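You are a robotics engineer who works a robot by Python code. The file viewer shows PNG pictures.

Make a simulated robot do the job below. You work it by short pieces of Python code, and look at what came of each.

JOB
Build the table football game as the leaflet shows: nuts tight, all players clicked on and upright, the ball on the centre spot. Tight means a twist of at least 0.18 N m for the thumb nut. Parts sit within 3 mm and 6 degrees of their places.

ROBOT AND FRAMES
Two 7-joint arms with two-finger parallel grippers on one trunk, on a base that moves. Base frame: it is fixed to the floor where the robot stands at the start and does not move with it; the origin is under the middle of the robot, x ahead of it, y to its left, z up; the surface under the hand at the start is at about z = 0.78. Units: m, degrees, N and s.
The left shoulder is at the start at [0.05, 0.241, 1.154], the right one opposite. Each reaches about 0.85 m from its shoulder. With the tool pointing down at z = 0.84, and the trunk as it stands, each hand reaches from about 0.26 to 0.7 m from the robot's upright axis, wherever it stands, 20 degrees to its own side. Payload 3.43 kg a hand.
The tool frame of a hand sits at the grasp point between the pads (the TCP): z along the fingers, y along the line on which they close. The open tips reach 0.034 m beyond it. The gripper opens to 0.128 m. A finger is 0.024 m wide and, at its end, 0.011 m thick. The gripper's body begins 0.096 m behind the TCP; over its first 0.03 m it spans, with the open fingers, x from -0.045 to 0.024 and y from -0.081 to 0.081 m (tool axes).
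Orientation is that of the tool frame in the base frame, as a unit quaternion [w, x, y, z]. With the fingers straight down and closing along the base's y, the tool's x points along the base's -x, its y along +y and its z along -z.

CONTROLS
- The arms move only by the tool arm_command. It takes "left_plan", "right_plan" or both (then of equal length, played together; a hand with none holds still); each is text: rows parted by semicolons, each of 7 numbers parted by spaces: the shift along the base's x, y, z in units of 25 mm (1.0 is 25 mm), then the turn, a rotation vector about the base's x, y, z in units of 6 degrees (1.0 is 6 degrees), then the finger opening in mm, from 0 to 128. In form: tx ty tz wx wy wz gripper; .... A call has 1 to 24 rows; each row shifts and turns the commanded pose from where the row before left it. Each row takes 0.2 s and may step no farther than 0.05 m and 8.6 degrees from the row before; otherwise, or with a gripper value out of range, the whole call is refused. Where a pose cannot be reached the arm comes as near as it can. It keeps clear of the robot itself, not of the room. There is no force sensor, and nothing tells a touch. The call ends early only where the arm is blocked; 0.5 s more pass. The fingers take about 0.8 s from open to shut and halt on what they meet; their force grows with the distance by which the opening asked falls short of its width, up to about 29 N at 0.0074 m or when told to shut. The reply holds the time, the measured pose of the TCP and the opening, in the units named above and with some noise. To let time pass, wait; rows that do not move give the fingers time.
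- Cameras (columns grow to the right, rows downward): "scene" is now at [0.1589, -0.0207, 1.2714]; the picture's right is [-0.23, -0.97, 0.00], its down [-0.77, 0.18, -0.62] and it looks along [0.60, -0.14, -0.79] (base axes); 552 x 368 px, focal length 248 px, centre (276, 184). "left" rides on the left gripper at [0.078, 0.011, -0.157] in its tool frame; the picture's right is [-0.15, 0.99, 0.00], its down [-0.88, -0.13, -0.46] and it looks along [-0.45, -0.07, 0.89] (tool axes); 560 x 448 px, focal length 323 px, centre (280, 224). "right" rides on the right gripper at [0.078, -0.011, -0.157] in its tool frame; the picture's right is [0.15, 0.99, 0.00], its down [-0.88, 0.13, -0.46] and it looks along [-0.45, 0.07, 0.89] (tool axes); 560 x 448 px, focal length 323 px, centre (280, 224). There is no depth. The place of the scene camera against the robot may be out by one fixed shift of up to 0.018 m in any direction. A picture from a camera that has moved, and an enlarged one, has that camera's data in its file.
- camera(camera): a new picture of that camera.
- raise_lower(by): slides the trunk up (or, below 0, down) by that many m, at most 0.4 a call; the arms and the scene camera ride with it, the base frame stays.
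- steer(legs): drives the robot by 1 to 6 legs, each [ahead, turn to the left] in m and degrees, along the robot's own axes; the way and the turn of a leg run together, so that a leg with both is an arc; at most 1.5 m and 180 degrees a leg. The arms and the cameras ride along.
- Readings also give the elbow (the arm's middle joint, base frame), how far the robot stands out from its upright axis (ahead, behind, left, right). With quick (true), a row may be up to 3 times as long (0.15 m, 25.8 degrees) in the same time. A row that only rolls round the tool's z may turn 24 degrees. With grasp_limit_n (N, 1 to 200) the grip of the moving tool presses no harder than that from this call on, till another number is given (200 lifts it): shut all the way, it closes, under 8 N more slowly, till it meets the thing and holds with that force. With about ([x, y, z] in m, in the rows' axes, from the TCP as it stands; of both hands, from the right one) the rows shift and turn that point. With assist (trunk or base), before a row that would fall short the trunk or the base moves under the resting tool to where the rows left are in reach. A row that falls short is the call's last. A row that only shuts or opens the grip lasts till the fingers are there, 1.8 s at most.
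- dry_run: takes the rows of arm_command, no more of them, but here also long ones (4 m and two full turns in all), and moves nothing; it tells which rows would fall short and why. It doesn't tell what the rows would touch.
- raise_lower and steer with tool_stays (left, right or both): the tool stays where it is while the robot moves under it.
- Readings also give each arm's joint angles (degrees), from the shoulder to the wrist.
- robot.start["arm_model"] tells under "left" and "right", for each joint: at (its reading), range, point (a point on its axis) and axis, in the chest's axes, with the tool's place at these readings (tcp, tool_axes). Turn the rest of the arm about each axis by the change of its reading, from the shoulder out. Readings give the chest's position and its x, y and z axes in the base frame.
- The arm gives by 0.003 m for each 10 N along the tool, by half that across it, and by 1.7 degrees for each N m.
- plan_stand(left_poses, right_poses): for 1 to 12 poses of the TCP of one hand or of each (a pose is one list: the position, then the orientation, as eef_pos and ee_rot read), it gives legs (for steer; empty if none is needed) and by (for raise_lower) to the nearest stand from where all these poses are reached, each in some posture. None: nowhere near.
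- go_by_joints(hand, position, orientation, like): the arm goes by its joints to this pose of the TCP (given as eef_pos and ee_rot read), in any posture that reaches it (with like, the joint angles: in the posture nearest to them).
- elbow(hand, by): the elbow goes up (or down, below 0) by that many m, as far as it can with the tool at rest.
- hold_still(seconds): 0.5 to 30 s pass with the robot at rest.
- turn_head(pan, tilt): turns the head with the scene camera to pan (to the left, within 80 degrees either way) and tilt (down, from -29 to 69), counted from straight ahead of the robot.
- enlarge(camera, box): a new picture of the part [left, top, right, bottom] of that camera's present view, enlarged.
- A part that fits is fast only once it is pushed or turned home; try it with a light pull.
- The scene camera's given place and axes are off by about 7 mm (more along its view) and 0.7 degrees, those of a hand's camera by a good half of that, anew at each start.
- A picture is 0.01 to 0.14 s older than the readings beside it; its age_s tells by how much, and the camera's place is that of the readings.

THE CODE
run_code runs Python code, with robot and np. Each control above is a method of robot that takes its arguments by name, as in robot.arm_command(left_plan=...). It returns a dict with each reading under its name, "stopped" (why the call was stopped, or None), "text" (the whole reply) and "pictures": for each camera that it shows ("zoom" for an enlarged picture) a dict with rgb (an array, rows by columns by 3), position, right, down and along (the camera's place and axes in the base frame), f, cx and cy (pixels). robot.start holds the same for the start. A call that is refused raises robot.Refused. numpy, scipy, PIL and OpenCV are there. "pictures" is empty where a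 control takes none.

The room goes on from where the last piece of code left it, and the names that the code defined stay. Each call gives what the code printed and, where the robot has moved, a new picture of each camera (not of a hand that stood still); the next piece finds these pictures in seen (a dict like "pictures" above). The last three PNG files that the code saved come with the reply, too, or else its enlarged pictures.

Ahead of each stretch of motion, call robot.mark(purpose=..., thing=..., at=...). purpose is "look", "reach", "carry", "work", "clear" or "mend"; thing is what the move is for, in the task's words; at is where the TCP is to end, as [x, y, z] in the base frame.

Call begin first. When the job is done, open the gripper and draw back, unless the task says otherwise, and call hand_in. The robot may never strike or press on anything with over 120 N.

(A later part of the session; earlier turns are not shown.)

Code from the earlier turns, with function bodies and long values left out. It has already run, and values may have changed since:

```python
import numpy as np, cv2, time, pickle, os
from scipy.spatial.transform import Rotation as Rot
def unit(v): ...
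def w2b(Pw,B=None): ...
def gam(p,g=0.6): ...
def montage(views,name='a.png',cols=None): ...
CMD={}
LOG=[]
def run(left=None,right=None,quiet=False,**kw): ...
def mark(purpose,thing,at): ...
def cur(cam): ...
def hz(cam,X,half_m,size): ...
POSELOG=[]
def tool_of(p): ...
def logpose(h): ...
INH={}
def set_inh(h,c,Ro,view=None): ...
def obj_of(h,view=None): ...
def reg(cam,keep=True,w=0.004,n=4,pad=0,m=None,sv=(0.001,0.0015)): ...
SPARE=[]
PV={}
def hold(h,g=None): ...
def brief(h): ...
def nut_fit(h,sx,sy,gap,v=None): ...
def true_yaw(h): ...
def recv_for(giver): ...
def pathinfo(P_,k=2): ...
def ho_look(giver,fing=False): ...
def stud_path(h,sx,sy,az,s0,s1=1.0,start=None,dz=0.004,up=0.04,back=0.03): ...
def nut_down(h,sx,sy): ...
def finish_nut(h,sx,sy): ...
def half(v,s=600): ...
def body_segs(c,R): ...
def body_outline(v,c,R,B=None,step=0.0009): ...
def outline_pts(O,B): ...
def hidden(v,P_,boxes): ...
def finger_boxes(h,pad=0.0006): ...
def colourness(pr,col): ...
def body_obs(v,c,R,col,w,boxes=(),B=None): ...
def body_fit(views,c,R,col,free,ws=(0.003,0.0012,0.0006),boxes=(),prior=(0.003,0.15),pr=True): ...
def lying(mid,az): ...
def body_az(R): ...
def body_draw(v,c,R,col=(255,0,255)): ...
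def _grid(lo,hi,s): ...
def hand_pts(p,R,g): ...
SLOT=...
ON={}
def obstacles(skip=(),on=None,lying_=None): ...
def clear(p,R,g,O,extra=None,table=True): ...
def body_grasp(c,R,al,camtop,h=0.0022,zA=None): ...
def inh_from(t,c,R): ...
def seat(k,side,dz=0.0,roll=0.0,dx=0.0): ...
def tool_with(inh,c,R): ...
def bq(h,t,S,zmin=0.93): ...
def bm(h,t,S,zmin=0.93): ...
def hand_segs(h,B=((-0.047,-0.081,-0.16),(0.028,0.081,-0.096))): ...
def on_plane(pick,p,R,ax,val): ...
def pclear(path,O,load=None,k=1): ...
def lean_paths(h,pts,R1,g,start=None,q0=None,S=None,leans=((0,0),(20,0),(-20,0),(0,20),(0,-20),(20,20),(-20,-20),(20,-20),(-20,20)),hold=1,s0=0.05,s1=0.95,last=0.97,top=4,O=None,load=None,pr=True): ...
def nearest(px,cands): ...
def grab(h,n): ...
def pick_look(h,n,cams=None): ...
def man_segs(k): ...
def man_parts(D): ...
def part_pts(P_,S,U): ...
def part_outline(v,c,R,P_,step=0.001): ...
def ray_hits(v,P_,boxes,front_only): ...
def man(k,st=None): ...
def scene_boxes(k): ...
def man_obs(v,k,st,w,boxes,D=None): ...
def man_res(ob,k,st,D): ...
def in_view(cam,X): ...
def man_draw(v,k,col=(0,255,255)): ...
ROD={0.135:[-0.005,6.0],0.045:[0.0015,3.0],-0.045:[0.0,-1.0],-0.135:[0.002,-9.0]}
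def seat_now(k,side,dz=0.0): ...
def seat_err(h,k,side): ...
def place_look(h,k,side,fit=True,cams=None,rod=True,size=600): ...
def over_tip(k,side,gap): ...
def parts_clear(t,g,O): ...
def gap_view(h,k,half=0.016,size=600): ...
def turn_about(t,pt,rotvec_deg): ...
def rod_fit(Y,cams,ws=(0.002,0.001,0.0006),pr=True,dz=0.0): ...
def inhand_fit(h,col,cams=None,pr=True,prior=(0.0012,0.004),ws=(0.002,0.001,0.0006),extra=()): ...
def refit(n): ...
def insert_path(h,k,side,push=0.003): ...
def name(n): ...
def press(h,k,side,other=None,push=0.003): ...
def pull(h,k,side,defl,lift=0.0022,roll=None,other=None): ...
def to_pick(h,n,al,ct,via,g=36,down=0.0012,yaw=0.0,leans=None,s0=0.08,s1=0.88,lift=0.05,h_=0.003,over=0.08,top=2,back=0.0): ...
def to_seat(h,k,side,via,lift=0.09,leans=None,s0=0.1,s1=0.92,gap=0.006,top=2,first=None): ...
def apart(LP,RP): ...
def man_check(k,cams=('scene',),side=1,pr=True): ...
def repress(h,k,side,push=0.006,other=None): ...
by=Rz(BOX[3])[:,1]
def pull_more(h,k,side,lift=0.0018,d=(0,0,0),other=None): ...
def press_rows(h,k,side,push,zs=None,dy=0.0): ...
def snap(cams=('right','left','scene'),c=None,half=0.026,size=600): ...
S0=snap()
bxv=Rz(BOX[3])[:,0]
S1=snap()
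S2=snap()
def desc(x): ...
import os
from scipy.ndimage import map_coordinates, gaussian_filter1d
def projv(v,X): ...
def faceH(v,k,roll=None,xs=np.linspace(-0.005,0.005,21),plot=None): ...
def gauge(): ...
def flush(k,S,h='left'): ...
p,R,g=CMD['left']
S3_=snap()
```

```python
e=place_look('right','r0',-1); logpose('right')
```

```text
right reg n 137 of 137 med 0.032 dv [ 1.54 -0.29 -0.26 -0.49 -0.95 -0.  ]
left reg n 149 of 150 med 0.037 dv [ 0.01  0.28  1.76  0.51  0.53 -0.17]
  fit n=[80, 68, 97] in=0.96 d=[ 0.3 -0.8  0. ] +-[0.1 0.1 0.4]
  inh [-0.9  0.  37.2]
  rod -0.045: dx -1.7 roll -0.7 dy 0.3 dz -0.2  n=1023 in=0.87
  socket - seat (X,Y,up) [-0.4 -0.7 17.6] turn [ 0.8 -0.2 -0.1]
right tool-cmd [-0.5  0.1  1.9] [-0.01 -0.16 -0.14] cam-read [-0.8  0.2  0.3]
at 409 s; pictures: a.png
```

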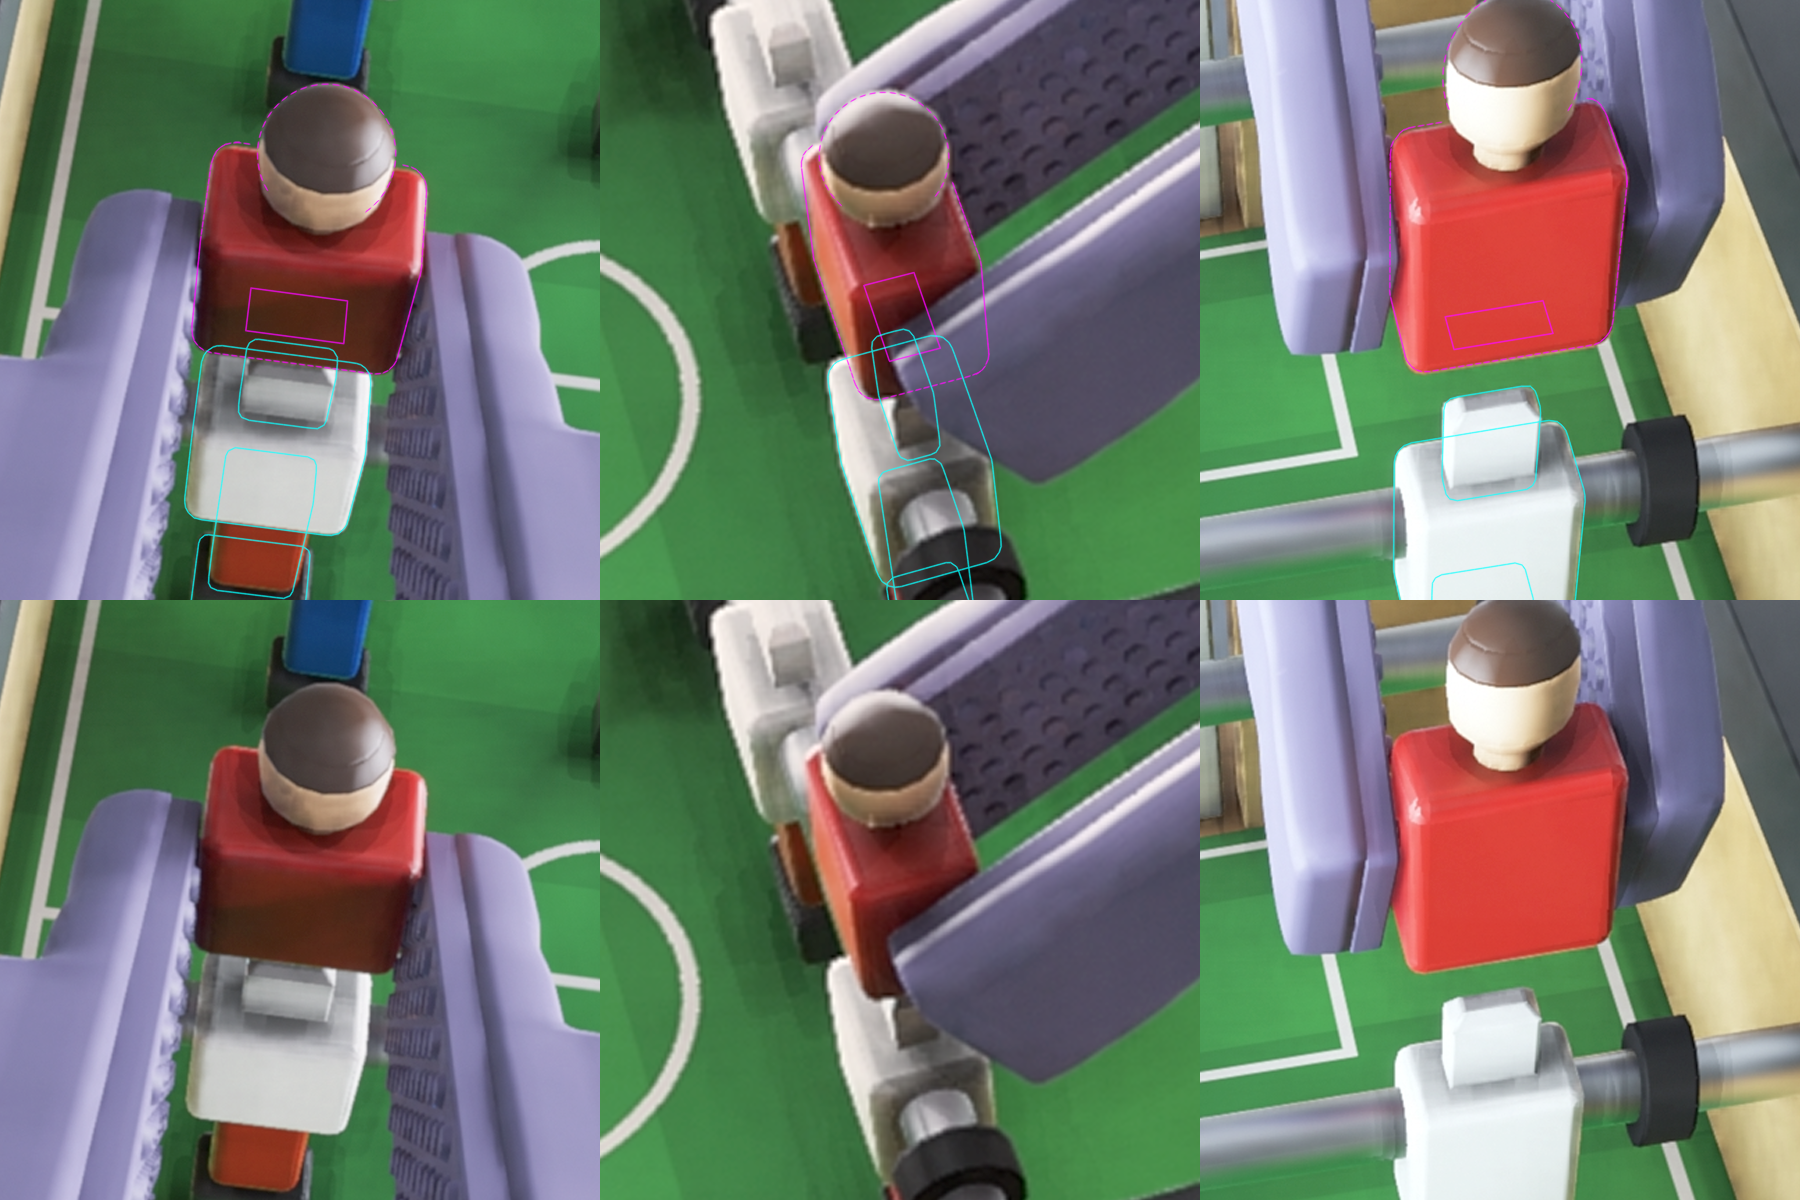

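```python
p,R,g=CMD['left']; oth=[(p+by*0.0007,R,0)]
e=press('right','r0',-1,other=oth,push=0.0035); print('gauge',gauge())
reg('left',keep=False); logpose('left'); inhand_fit('left','b',['left','scene','right']); rod_fit(0.045,['left','scene','right']); seat_err('left','b1',1)
S4=snap(); flush('b1',S4)
cR=man('r0')[0]+[0,0,0.008]; T4=snap(c=cR); flush('r0',T4)
montage([gam(S[cm],0.6) for S in (S4,T4) for cm in ('left','scene','right')],'a.png',3)
```

```text
step [ 0.6  0.5 -7.1] 0.2
  r t=410.2 err=[-1.6  0.1  4.8] yaw=0.23 g=21.4 q7=-79
right reg n 131 of 131 med 0.031 dv [ 1.11 -0.6   0.11 -0.38  0.33  0.12]
left reg n 143 of 144 med 0.027 dv [ 0.36  0.67  1.15 -1.05 -0.21 -0.7 ]
  fit n=[80, 64, 98] in=0.95 d=[0.  0.1 0.5] +-[0.1 0.1 0.6]
  inh [-0.8  0.  37.3]
  rod -0.045: dx -1.9 roll 2.1 dy 0.1 dz -0.2  n=1038 in=0.82
  socket - seat (X,Y,up) [ 0.   0.4 -0. ] turn [-0.8  0.2  0.4]
right tool-cmd [-0.5 -0.5  4.9] [ 0.87 -0.08  0.24] cam-read [ 0.4 -0.2 -0.1]
gauge 1.3
left reg n 143 of 144 med 0.027 dv [ 0.36  0.66  1.15 -1.04 -0.23 -0.71]
left tool-cmd [ 0.7 -0.9  5.7] [-0.61 -0.13 -0.06] cam-read [-0.8  2.  -1. ]
  fit n=[72, 78, 92] in=0.91 d=[0.  0.1 0. ] +-[0.1 0.1 0.4]
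  rod 0.045: dx 0.3 roll 0.8 dy -0.2 dz -0.2  n=911 in=0.87
  socket - seat (X,Y,up) [ 0.2 -0.6 -0. ] turn [-0.9 -0.3 -0.1]
  H 19.67 19.98 -> Y 0.13 height 19.87 (flush 20.05)
  H 19.97 20.86 -> Y 0.38 height 20.27 (flush 20.05)
at 410 s; pictures: scene, right, a.png
```

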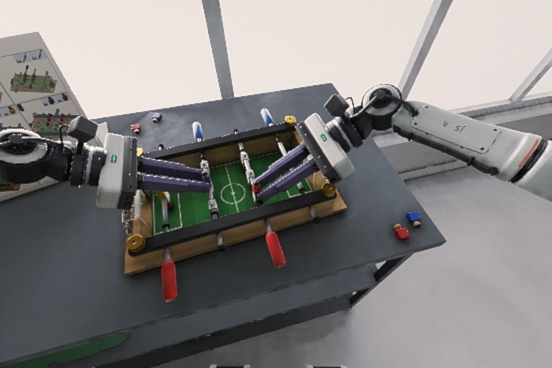

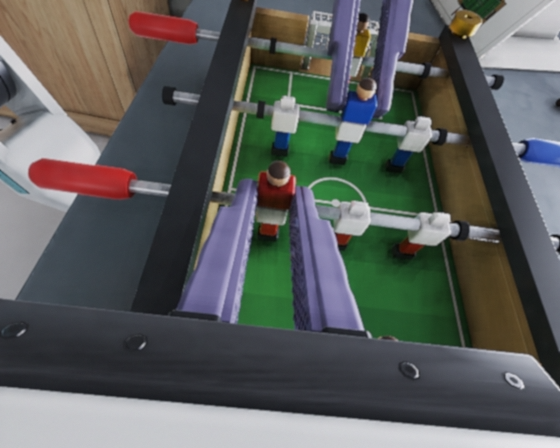

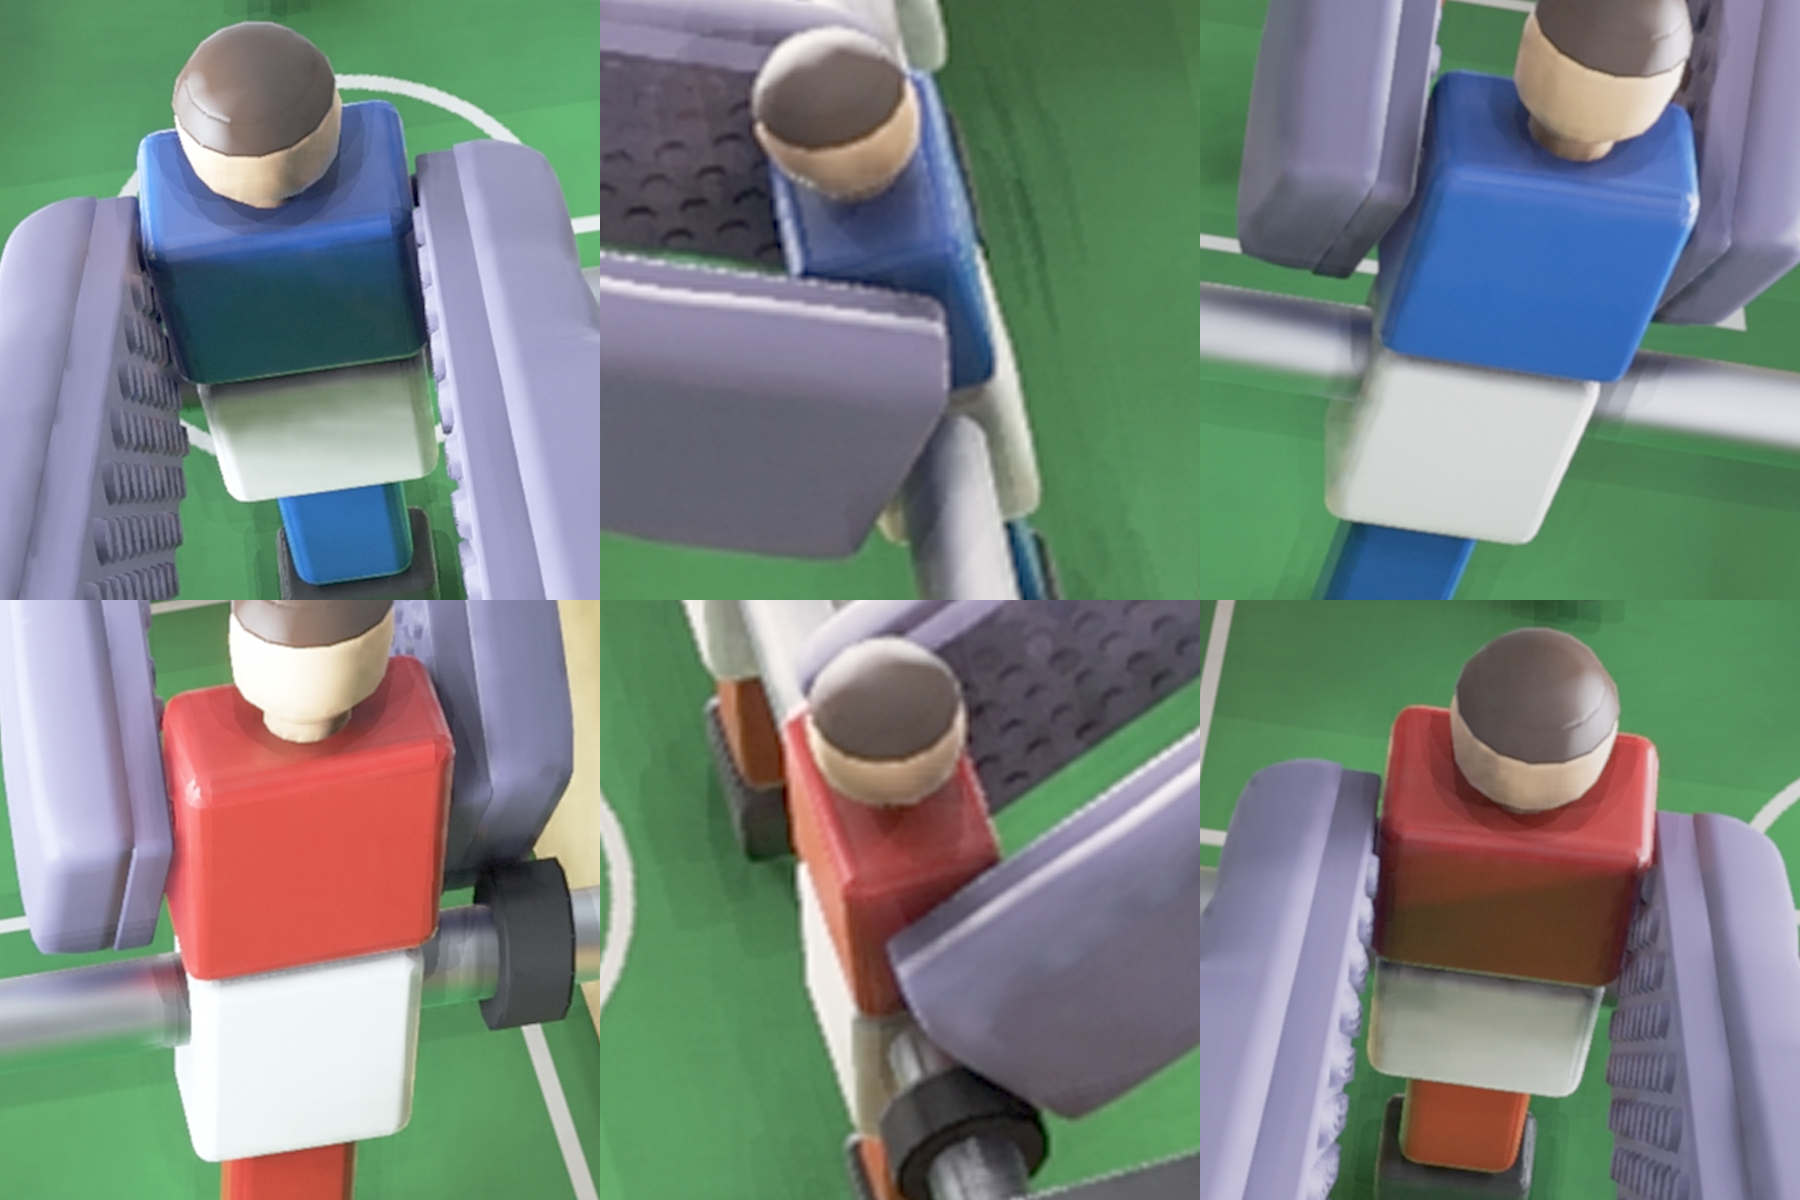

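```python
pl,Rl,_=CMD['left']; pr_,Rr_,_=CMD['right']
tl=(pl+[0,0,0.0043],Rl,0); tr=(pr_+[0,0,0.003]+bxv*0.0015,Rr_,0)
mark('work',name('blue1'),tl[0])
run(left=[tl],right=[tr],quiet=True); print('gauge',gauge())
up=lambda t,d:(t[0]+[0,0,d],t[1],0)
run(left=[tl,tl,up(tl,0.0018),up(tl,0.0036)],right=[tr,tr,up(tr,0.002),up(tr,0.004)],quiet=True,grasp_limit_n=3); brief('left'); brief('right'); print('gauge',gauge())
reg('left',keep=False); reg('right',keep=False); logpose('left'); logpose('right')
rod_fit(0.045,['left','scene','right'],dz=0.0002); rod_fit(-0.045,['left','scene','right'],dz=0.0002)
S5=snap(); flush('b1',S5); T5=snap(c=cR); flush('r0',T5); seat_err('left','b1',1); seat_err('right','r0',-1)
montage([gam(S[cm],0.6) for S in (S5,T5) for cm in ('left','scene','right')],'a.png',3)
```

```text
gauge 0.7
  l t=412.6 err=[ 0.5 -1.2  0.4] yaw=0.09 g=21.9 q7=-76
  r t=412.6 err=[-0.6  0.7  0.2] yaw=-0.11 g=22.0 q7=-77
gauge 0.0
left reg n 145 of 146 med 0.027 dv [ 1.    1.07  0.13 -2.42  0.09 -1.28]
right reg n 130 of 130 med 0.03 dv [ 0.14 -0.78  0.16  1.31  0.36 -0.49]
left tool-cmd [ 0.7 -0.2  0.4] [-0.12 -0.09  0.  ] cam-read [-1.4  1.  -1. ]
right tool-cmd [-0.5  0.8 -0. ] [ 0.03 -0.17 -0.16] cam-read [-0.3  1.  -1.2]
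  rod 0.045: dx 0.4 roll -0.5 dy 0.3 dz -0.2  n=944 in=0.85
  rod -0.045: dx -0.1 roll -1.6 dy 0.2 dz -0.1  n=1024 in=0.86
  H 20.41 22.29 -> Y 0.76 height 21.65 (flush 20.05)
  H 21.52 22.65 -> Y 0.48 height 21.97 (flush 20.05)
  socket - seat (X,Y,up) [ 0.1 -0.3  2.2] turn [ 0.8 -0.2 -0. ]
  socket - seat (X,Y,up) [-0.2  0.8  1.6] turn [ 2.1 -0.  -0. ]
at 413 s; pictures: scene, a.png
```

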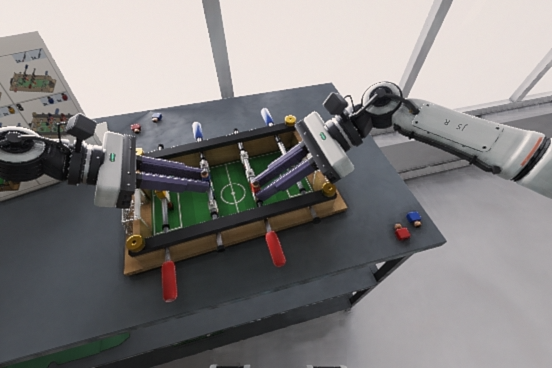

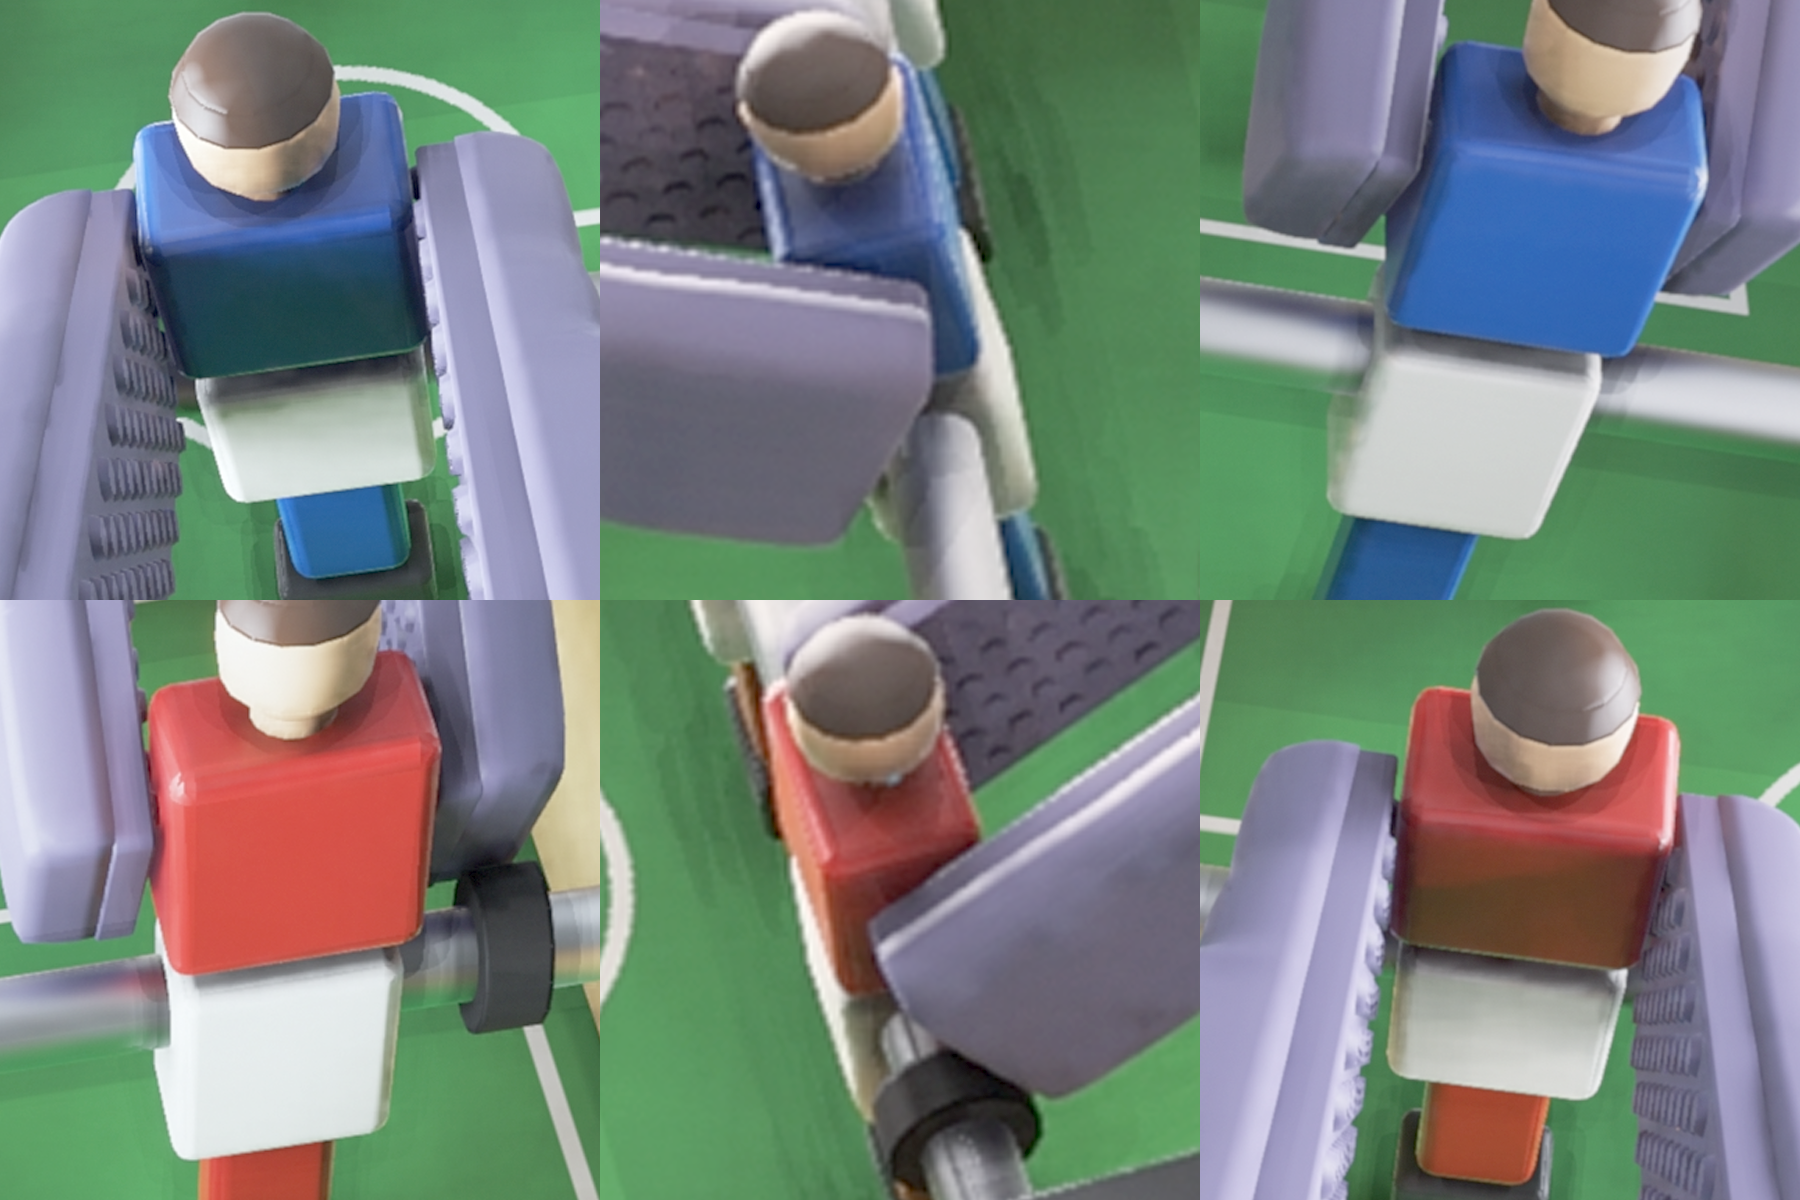

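```python
print([k for k in LOG[-1].keys()])
for L_ in LOG:
    if L_['t']>370:
        ch=[v for k,v in L_.items() if 'chest' in k]
        print(round(L_['t'],1),'R',np.round(w2b(np.array(L_['right_eef_pos']))*1000,1),'L',np.round(w2b(np.array(L_['left_eef_pos']))*1000,1),str(ch)[:230])
```

```text
['stopped', 't', 'left_eef_pos', 'left_ee_rot', 'left_grip_width', 'left_joint angles', 'left_elbow', 'right_eef_pos', 'right_ee_rot', 'right_grip_width', 'right_joint angles', 'right_elbow', "left joints allow a turn about the tool's z of", "right joints allow a turn about the tool's z of", 'trunk travel left (down, up)', 'robot x, y, heading', 'stands out', 'chest position', 'chest axes', 'head pan, tilt', 'cmd']
372.4 R [ -7.5 101.8  90.6] L [-25.8 246.2 190.2] [[0.1335, -0.2064, 1.155], [[0.8912, -0.4536, 0.0], [0.4536, 0.8912, 0.0], [0.0, 0.0, 1.0]]]
373.9 R [ -5.9 104.6  76.6] L [-26.1 246.2 190.4] [[0.1332, -0.2064, 1.1551], [[0.8912, -0.4535, 0.0003], [0.4535, 0.8912, 0.0002], [-0.0004, 0.0, 1.0]]]
374.7 R [ -0.  104.1  79.8] L [-25.7 246.1 190.1] [[0.1336, -0.2065, 1.1549], [[0.8912, -0.4536, -0.0001], [0.4536, 0.8912, 0.0], [0.0001, 0.0, 1.0]]]
377.8 R [-19.6  17.6 148.6] L [-25.8 246.2 190.1] [[0.1336, -0.2064, 1.155], [[0.8912, -0.4536, -0.0001], [0.4536, 0.8912, -0.0001], [0.0001, 0.0, 1.0]]]
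380.7 R [ -55.6 -147.2  160.1] L [-25.8 246.1 190.2] [[0.1335, -0.2065, 1.155], [[0.8912, -0.4536, 0.0], [0.4536, 0.8912, 0.0001], [0.0, -0.0001, 1.0]]]
383.7 R [ -72.7 -277.4   23.1] L [-25.8 246.2 190.2] [[0.1335, -0.2064, 1.155], [[0.8912, -0.4536, 0.0], [0.4536, 0.8912, 0.0], [0.0, 0.0, 1.0]]]
384.9 R [ -70.6 -280.5   20.8] L [-25.8 246.2 190.2] [[0.1335, -0.2064, 1.155], [[0.8912, -0.4536, 0.0], [0.4536, 0.8912, 0.0], [0.0, 0.0, 1.0]]]
388.6 R [   0.7 -165.5   90.8] L [-25.9 246.2 190.2] [[0.1319, -0.2053, 1.1568], [[0.8912, -0.4536, 0.0], [0.4536, 0.8912, 0.0], [0.0, 0.0, 1.0]]]
390.1 R [   4.4 -164.9   75.5] L [-26.1 246.3 190.3] [[0.1316, -0.2051, 1.1569], [[0.8912, -0.4536, 0.0005], [0.4536, 0.8912, 0.0], [-0.0004, 0.0003, 1.0]]]
391.0 R [  -1.4 -165.9   76.6] L [-25.8 246.2 190.1] [[0.132, -0.2054, 1.1567], [[0.8912, -0.4535, -0.0002], [0.4535, 0.8912, 0.0], [0.0002, 0.0, 1.0]]]
395.9 R [ -62.9 -335.6   20.5] L [ 1.5 74.  94.2] [[0.1322, -0.2054, 1.1584], [[0.8912, -0.4536, 0.0], [0.4536, 0.8912, 0.0], [0.0, 0.0, 1.0]]]
397.5 R [ -63.2 -335.4   20.5] L [ 2.4 75.9 80.3] [[0.1318, -0.2052, 1.1585], [[0.8912, -0.4535, 0.0004], [0.4535, 0.8912, 0.0001], [-0.0005, 0.0001, 1.0]]]
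398.5 R [ -62.9 -335.2   20.6] L [ 0.5 76.5 83.3] [[0.1321, -0.2052, 1.1584], [[0.8913, -0.4535, 0.0002], [0.4535, 0.8913, -0.0001], [-0.0001, 0.0001, 1.0]]]
399.3 R [ -63.3 -335.2   20.7] L [-0.6 76.3 78. ] [[0.1317, -0.2051, 1.1586], [[0.8913, -0.4535, 0.0006], [0.4535, 0.8913, 0.0], [-0.0006, 0.0003, 1.0]]]
399.9 R [ -63.5 -335.2   20.7] L [ 0.  74.7 78.7] [[0.132, -0.2063, 1.1582], [[0.8913, -0.4535, 0.001], [0.4535, 0.8913, 0.0], [-0.0009, 0.0005, 1.0]]]
400.6 R [ -62.9 -335.3   20.4] L [ 0.5 73.6 80.1] [[0.1332, -0.2066, 1.1573], [[0.8912, -0.4536, 0.0], [0.4536, 0.8912, -0.0001], [0.0, 0.0001, 1.0]]]
401.3 R [ -63.  -335.5   20.5] L [-1.7 72.8 83.1] [[0.1331, -0.2067, 1.1574], [[0.8912, -0.4536, 0.0], [0.4536, 0.8912, 0.0], [0.0, 0.0, 1.0]]]
406.1 R [-56.9 -75.8  95. ] L [ 1.4 73.7 79.4] [[0.1309, -0.205, 1.1565], [[0.8912, -0.4536, 0.0013], [0.4536, 0.8912, 0.0001], [-0.0012, 0.0005, 1.0]]]
406.7 R [-56.4 -76.3  94.8] L [ 0.7 73.9 79. ] [[0.1315, -0.2075, 1.1569], [[0.8911, -0.4537, 0.0002], [0.4537, 0.8911, 0.0001], [-0.0002, 0.0, 1.0]]]
407.7 R [-57.1 -75.9  94.1] L [ 0.9 74.  80.9] [[0.1317, -0.2074, 1.1571], [[0.8912, -0.4536, 0.0], [0.4536, 0.8912, 0.0], [0.0, 0.0, 1.0]]]
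408.7 R [-57.5 -75.7  94.4] L [ 0.4 73.7 78.4] [[0.1311, -0.2072, 1.1573], [[0.8913, -0.4535, 0.0007], [0.4535, 0.8913, 0.0001], [-0.0007, 0.0003, 1.0]]]
410.2 R [-56.8 -75.5  76.1] L [ 0.6 73.8 78.3] [[0.1306, -0.2051, 1.1581], [[0.8912, -0.4537, 0.0013], [0.4537, 0.8912, 0.0005], [-0.0014, 0.0001, 1.0]]]
410.8 R [-54.9 -75.4  76.6] L [ 1.7 76.  79.3] [[0.1319, -0.2055, 1.1558], [[0.8912, -0.4535, 0.0007], [0.4535, 0.8912, 0.0002], [-0.0007, 0.0001, 1.0]]]
412.6 R [-54.3 -74.8  78.5] L [ 0.4 74.9 81.7] [[0.1327, -0.2071, 1.1567], [[0.8912, -0.4536, 0.0], [0.4536, 0.8912, 0.0], [0.0, 0.0, 1.0]]]
at 413 s; pictures: none, as the robot has not moved
```

```python
def relfit(k,cams,dofs=(0,),col=None,pr=True,ws=(0.0012,0.0007,0.0005)):
    Y=SLOT[k][1]; old=list(ROD[Y]); rod_fit(Y,cams,pr=pr)
    c,R=seat_now(k,1); vs=[hz(cm,c+R[:,2]*0.012,0.028,700) for cm in cams]; bx=finger_boxes('left')+finger_boxes('right')+[b for b in scene_boxes(k) if np.linalg.norm(b[0]-man(k)[0])>1e-6]
    D_=[np.r_[R[:,i],0,0,0] for i in range(3)]+[np.r_[0,0,0,R[:,i]] for i in range(3)]
    c2,R2=body_fit(vs,c,R,col or ON[k][0],[D_[i] for i in dofs],ws=ws,boxes=bx,pr=pr)
    print(' ',k,cams,np.round(R.T@(c2-c)*1000,2),np.round(np.degrees(Rot.from_matrix(R.T@R2).as_rotvec()),1)); out=[gam(man_draw(body_draw(v,c2,R2),k),0.7) for v in vs]; ROD[Y]=old; return out
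o=relfit('gk',('left',),(0,2,4))
o+=relfit('yk',('right','scene'),(0,1,2,3))
montage(o,'a.png',2)
for i,x in enumerate(POSELOG):
    if x[1]['t'] in (373.9,374.7): print(x[1]['t'],np.round(w2b(tool_of(x[1])[0])*1000,1),np.round(w2b(tool_of(x[1])[0]+tool_of(x[1])[1]@[-0.002,0,0.038])*1000,1))
print([ (L_['t'],np.round(w2b(L_['cmd']['right'][0])*1000,1)) for L_ in LOG if L_['t'] in (372.4,373.9,374.7,388.6,390.1,391.0)])
```

```text
rod -0.135: dx -0.7 roll 1.3 dy -0.0 dz 0.0  n=136 in=0.91
  fit n=[112] in=0.91 d=[ 0.  -0.2 -0.2] +-[0.1 0.1 0.5]
  gk ('left',) [ 0.1  -0.   -0.16] [ 0.  -0.2 -0. ]
  rod 0.135: dx 1.4 roll -0.2 dy -0.3 dz -0.1  n=120 in=0.85
  fit n=[60, 49] in=0.86 d=[-0.3  0.2 -0.1  1.1] +-[0.1 0.2 0.2 1. ]
  yk ('right', 'scene') [-0.29  0.45 -0.08] [ 1.1 -0.  -0. ]
373.9 [ -5.5 103.8  76.5] [ -5.6 137.8  59.4]
374.7 [  0.4 104.4  78.6] [  0.3 137.6  60.1]
[(372.4, array([ -5.8, 103.3,  91.8])), (373.9, array([ -5. , 104.6,  75.8])), (374.7, array([  0.7, 105.6,  81.5])), (388.6, array([   1.6, -165. ,   90.9])), (390.1, array([   3.2, -164. ,   71.6])), (391.0, array([  -0.1, -164.3,   76.7]))]
at 413 s; pictures: a.png
```

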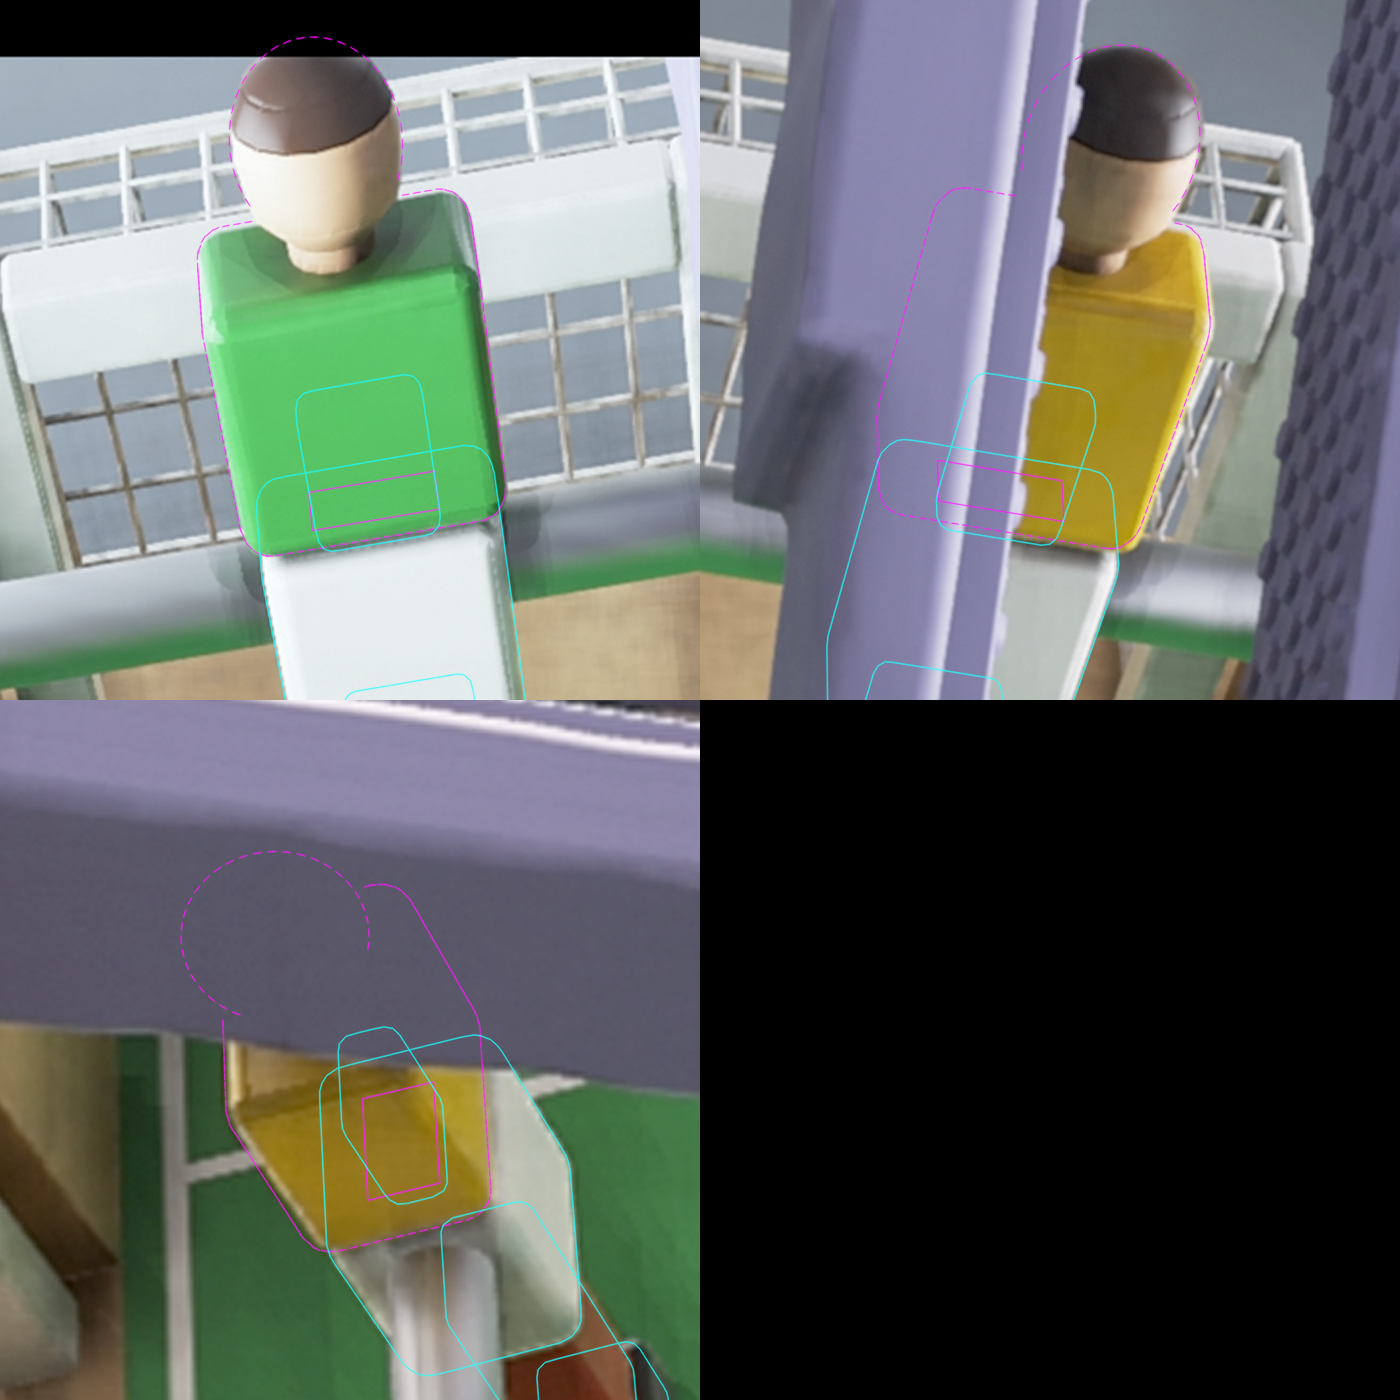

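```python
pl,Rl,_=CMD['left']; pr_,Rr_,_=CMD['right']
cl_=obj_of('left')[0]; cr_=obj_of('right')[0]
def dn(p,R,c,d,dy,rot): 
    t=turn_about((p,R),c,bxv*rot); return (t[0]-[0,0,d]+by*dy,t[1],0)
pr2=pr_-by*0.0015
LP=[(pl,Rl,0)]*3+[dn(pl,Rl,cl_,0.003,-0.0005,0),dn(pl,Rl,cl_,0.008,-0.0003,0.5),dn(pl,Rl,cl_,0.0135,0.0,1.0)]
RP=[(pr_,Rr_,27),(pr2,Rr_,27),(pr2,Rr_,0)]+[dn(pr2,Rr_,cr_,0.002,0,-0.2),dn(pr2,Rr_,cr_,0.0065,0,-1.0),dn(pr2,Rr_,cr_,0.011,0,-1.8)]
mark('mend',name('blue1'),LP[-1][0])
run(left=LP,right=RP,quiet=True,grasp_limit_n=200); brief('left'); brief('right')
reg('left',keep=False); reg('right',keep=False); logpose('left'); logpose('right'); print('gauge',gauge())
C3=['left','scene','right']
rod_fit(0.045,C3); rod_fit(-0.045,C3)
set_inh('right',*seat_now('r0',-1)); 
inhand_fit('left','b',C3); inhand_fit('right','r',C3); print(np.round(INH['left'][0]*1000,1),np.round(INH['right'][0]*1000,1))
S6=snap(); flush('b1',S6); T6=snap(c=cR); flush('r0',T6); seat_err('left','b1',1); seat_err('right','r0',-1)
montage([gam(S[cm],0.6) for S in (S6,T6) for cm in C3],'a.png',3)
```

```text
l t=414.9 err=[-0.6 -0.3 10.9] yaw=0.10 g=21.4 q7=-78
  r t=414.9 err=[-1.5 -0.2  9.6] yaw=-0.18 g=21.3 q7=-77
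left reg n 140 of 141 med 0.028 dv [ 0.97 -0.08 -0.03 -0.17  0.03 -1.39]
right reg n 134 of 134 med 0.035 dv [ 0.82 -0.35  0.62  0.77 -0.28  1.62]
left tool-cmd [ 0.8 -0.4 10.7] [-1.49 -0.11  0.  ] cam-read [ 0.8  0.2 -0.5]
right tool-cmd [-1.   0.  10.2] [ 1.26 -0.47 -0.05] cam-read [0.4 1.2 0.1]
gauge 2.9
  rod 0.045: dx 0.4 roll 2.1 dy 0.1 dz -0.3  n=917 in=0.86
  rod -0.045: dx -0.6 roll 0.7 dy 0.0 dz -0.2  n=1024 in=0.83
  fit n=[71, 77, 89] in=0.95 d=[ 0.  -0.1 -0.1] +-[0.1 0.1 0.4]
  fit n=[100, 66, 79] in=0.94 d=[0.3 0.2 0.9] +-[0.1 0.1 0.6]
[-2.4  0.  38.8] [-1.4  0.1 39.1]
  H 19.5 20.18 -> Y 0.29 height 19.91 (flush 20.05)
  H 20.1 18.21 -> Y -0.78 height 19.43 (flush 20.05)
  socket - seat (X,Y,up) [ 0.2 -0.5 -0.1] turn [-2.  -0.4  0. ]
  socket - seat (X,Y,up) [-0.   0.6  0.1] turn [0.9 0.  0. ]
at 415 s; pictures: scene, a.png
```

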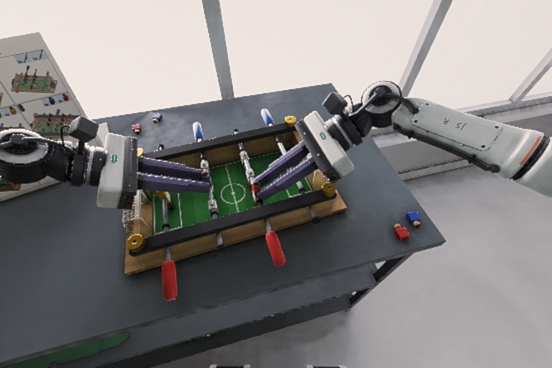

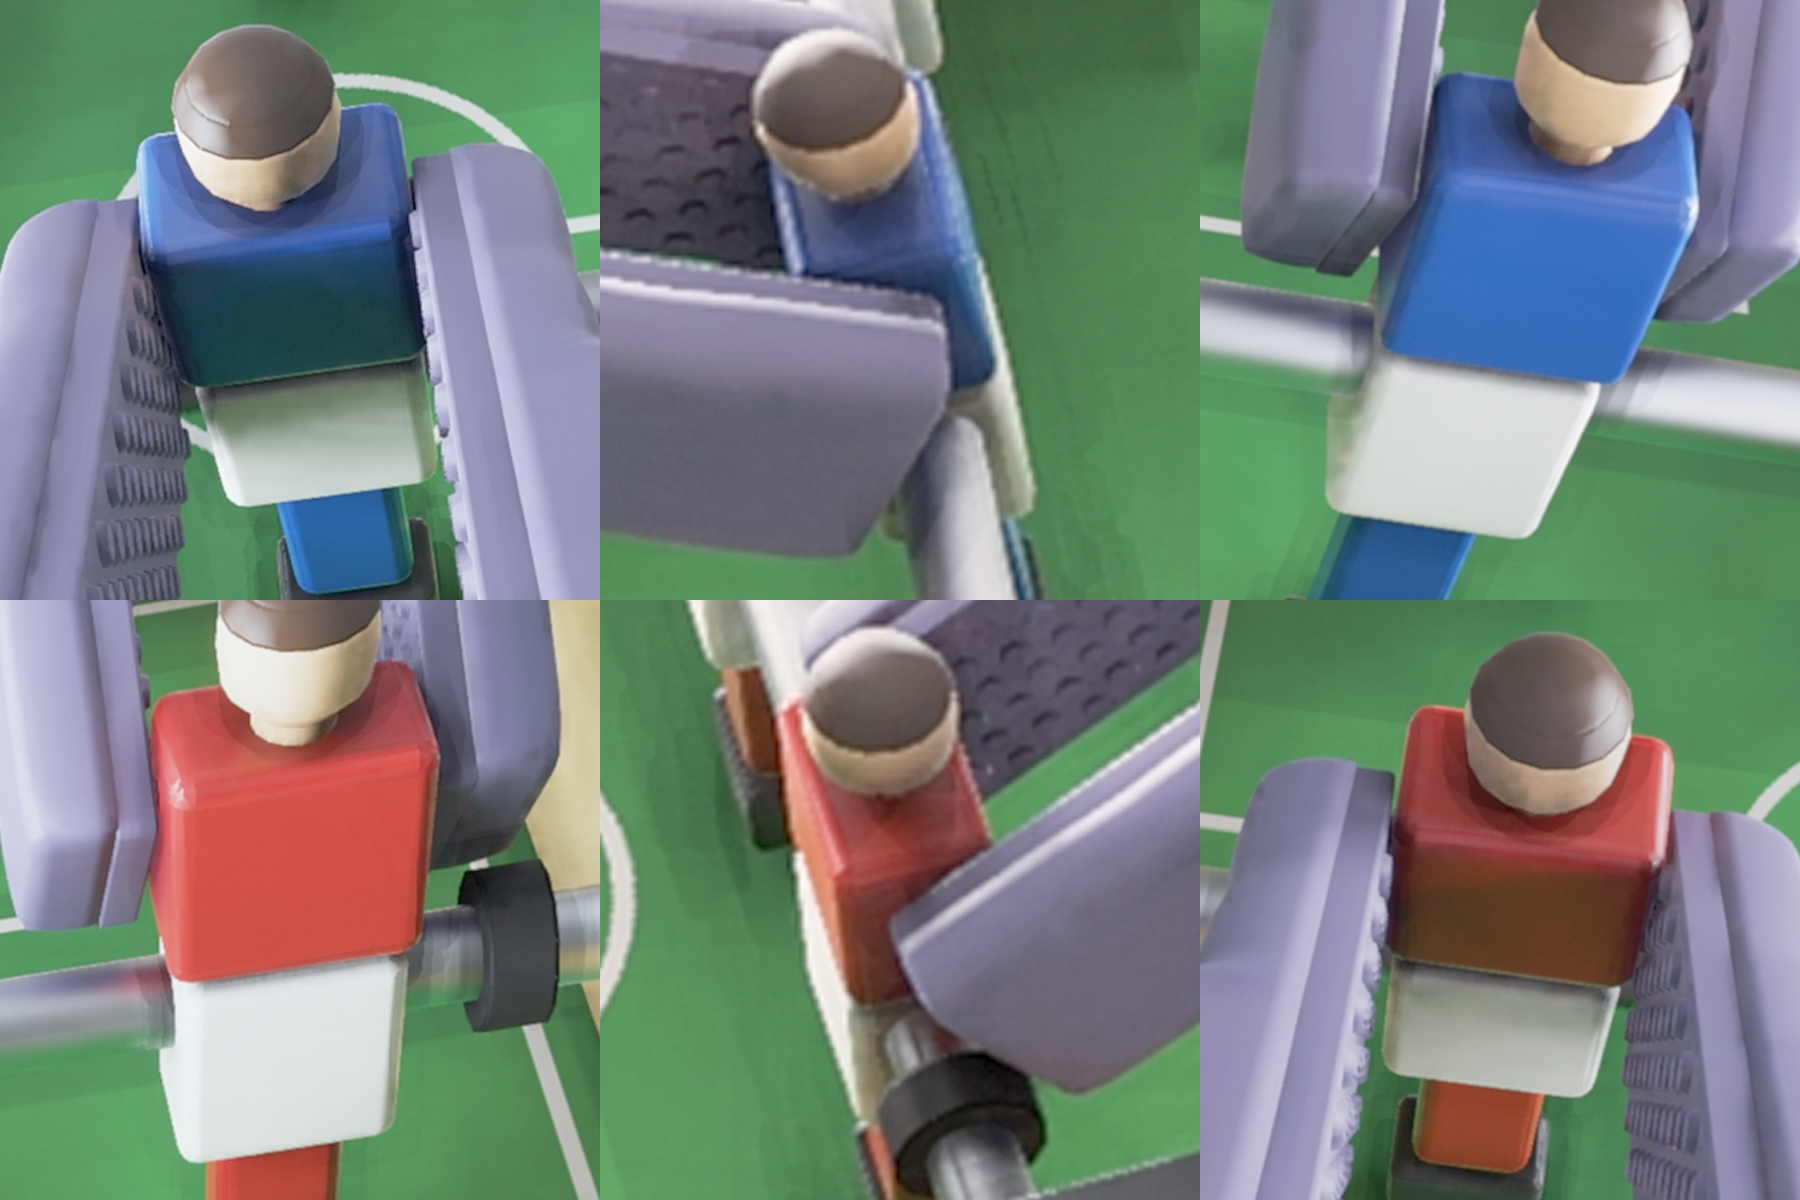

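```python
def upp(h,d,rot,dy=0.0,dx=0.0,g=0):
    p,R,_=CMD[h]; t=turn_about((p,R),obj_of(h)[0],bxv*rot); return (t[0]+[0,0,d]+by*dy+bxv*dx,t[1],g)
LP=[upp('left',0.0045,-0.5),upp('left',0.009,-1.0)]; RP=[upp('right',0.0042,0.7),upp('right',0.0085,1.4)]
mark('work',name('blue1'),LP[-1][0])
run(left=LP,right=RP,quiet=True); tl=LP[-1]; tr=RP[-1]
run(left=[tl,tl,up(tl,0.0016),up(tl,0.0032)],right=[tr,tr,up(tr,0.0016),up(tr,0.0032)],quiet=True,grasp_limit_n=3); brief('left'); brief('right')
reg('left',keep=False); reg('right',keep=False); logpose('left'); logpose('right'); print('gauge',gauge())
rod_fit(0.045,C3,dz=0.0002); rod_fit(-0.045,C3,dz=0.0002)
S7=snap(); flush('b1',S7); T7=snap(c=cR); flush('r0',T7); seat_err('left','b1',1); seat_err('right','r0',-1)
montage([gam(S[cm],0.6) for S in (S7,T7) for cm in C3],'a.png',3)
```

```text
l t=417.1 err=[-1.5  1.2  1.4] yaw=-0.12 g=21.4 q7=-75
  r t=417.1 err=[-1.3 -2.  -0. ] yaw=0.01 g=21.6 q7=-77
left reg n 145 of 145 med 0.028 dv [ 0.86 -0.39  0.61 -0.1   0.78 -0.31]
right reg n 134 of 134 med 0.031 dv [ 1.43  0.66  0.13 -0.01  0.42  0.83]
left tool-cmd [-0.4  0.1  1. ] [ 0.07  0.02 -0.12] cam-read [ 0.7 -1.3 -2.2]
right tool-cmd [-0.2 -0.2 -0.8] [0.16 0.05 0.06] cam-read [-0.3  2.5 -1.6]
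gauge 0.0
  rod 0.045: dx -0.6 roll 0.6 dy 0.4 dz -0.2  n=926 in=0.87
  rod -0.045: dx -0.1 roll 1.0 dy -0.0 dz -0.1  n=1048 in=0.85
  H 21.01 21.89 -> Y 0.37 height 21.57 (flush 20.05)
  H 20.14 17.93 -> Y -0.92 height 19.35 (flush 20.05)
  socket - seat (X,Y,up) [-0.2 -0.3  1.4] turn [-0.  -0.  -0.1]
  socket - seat (X,Y,up) [0.  0.3 0.1] turn [0.9 0.3 0.1]
at 417 s; pictures: scene, a.png
```

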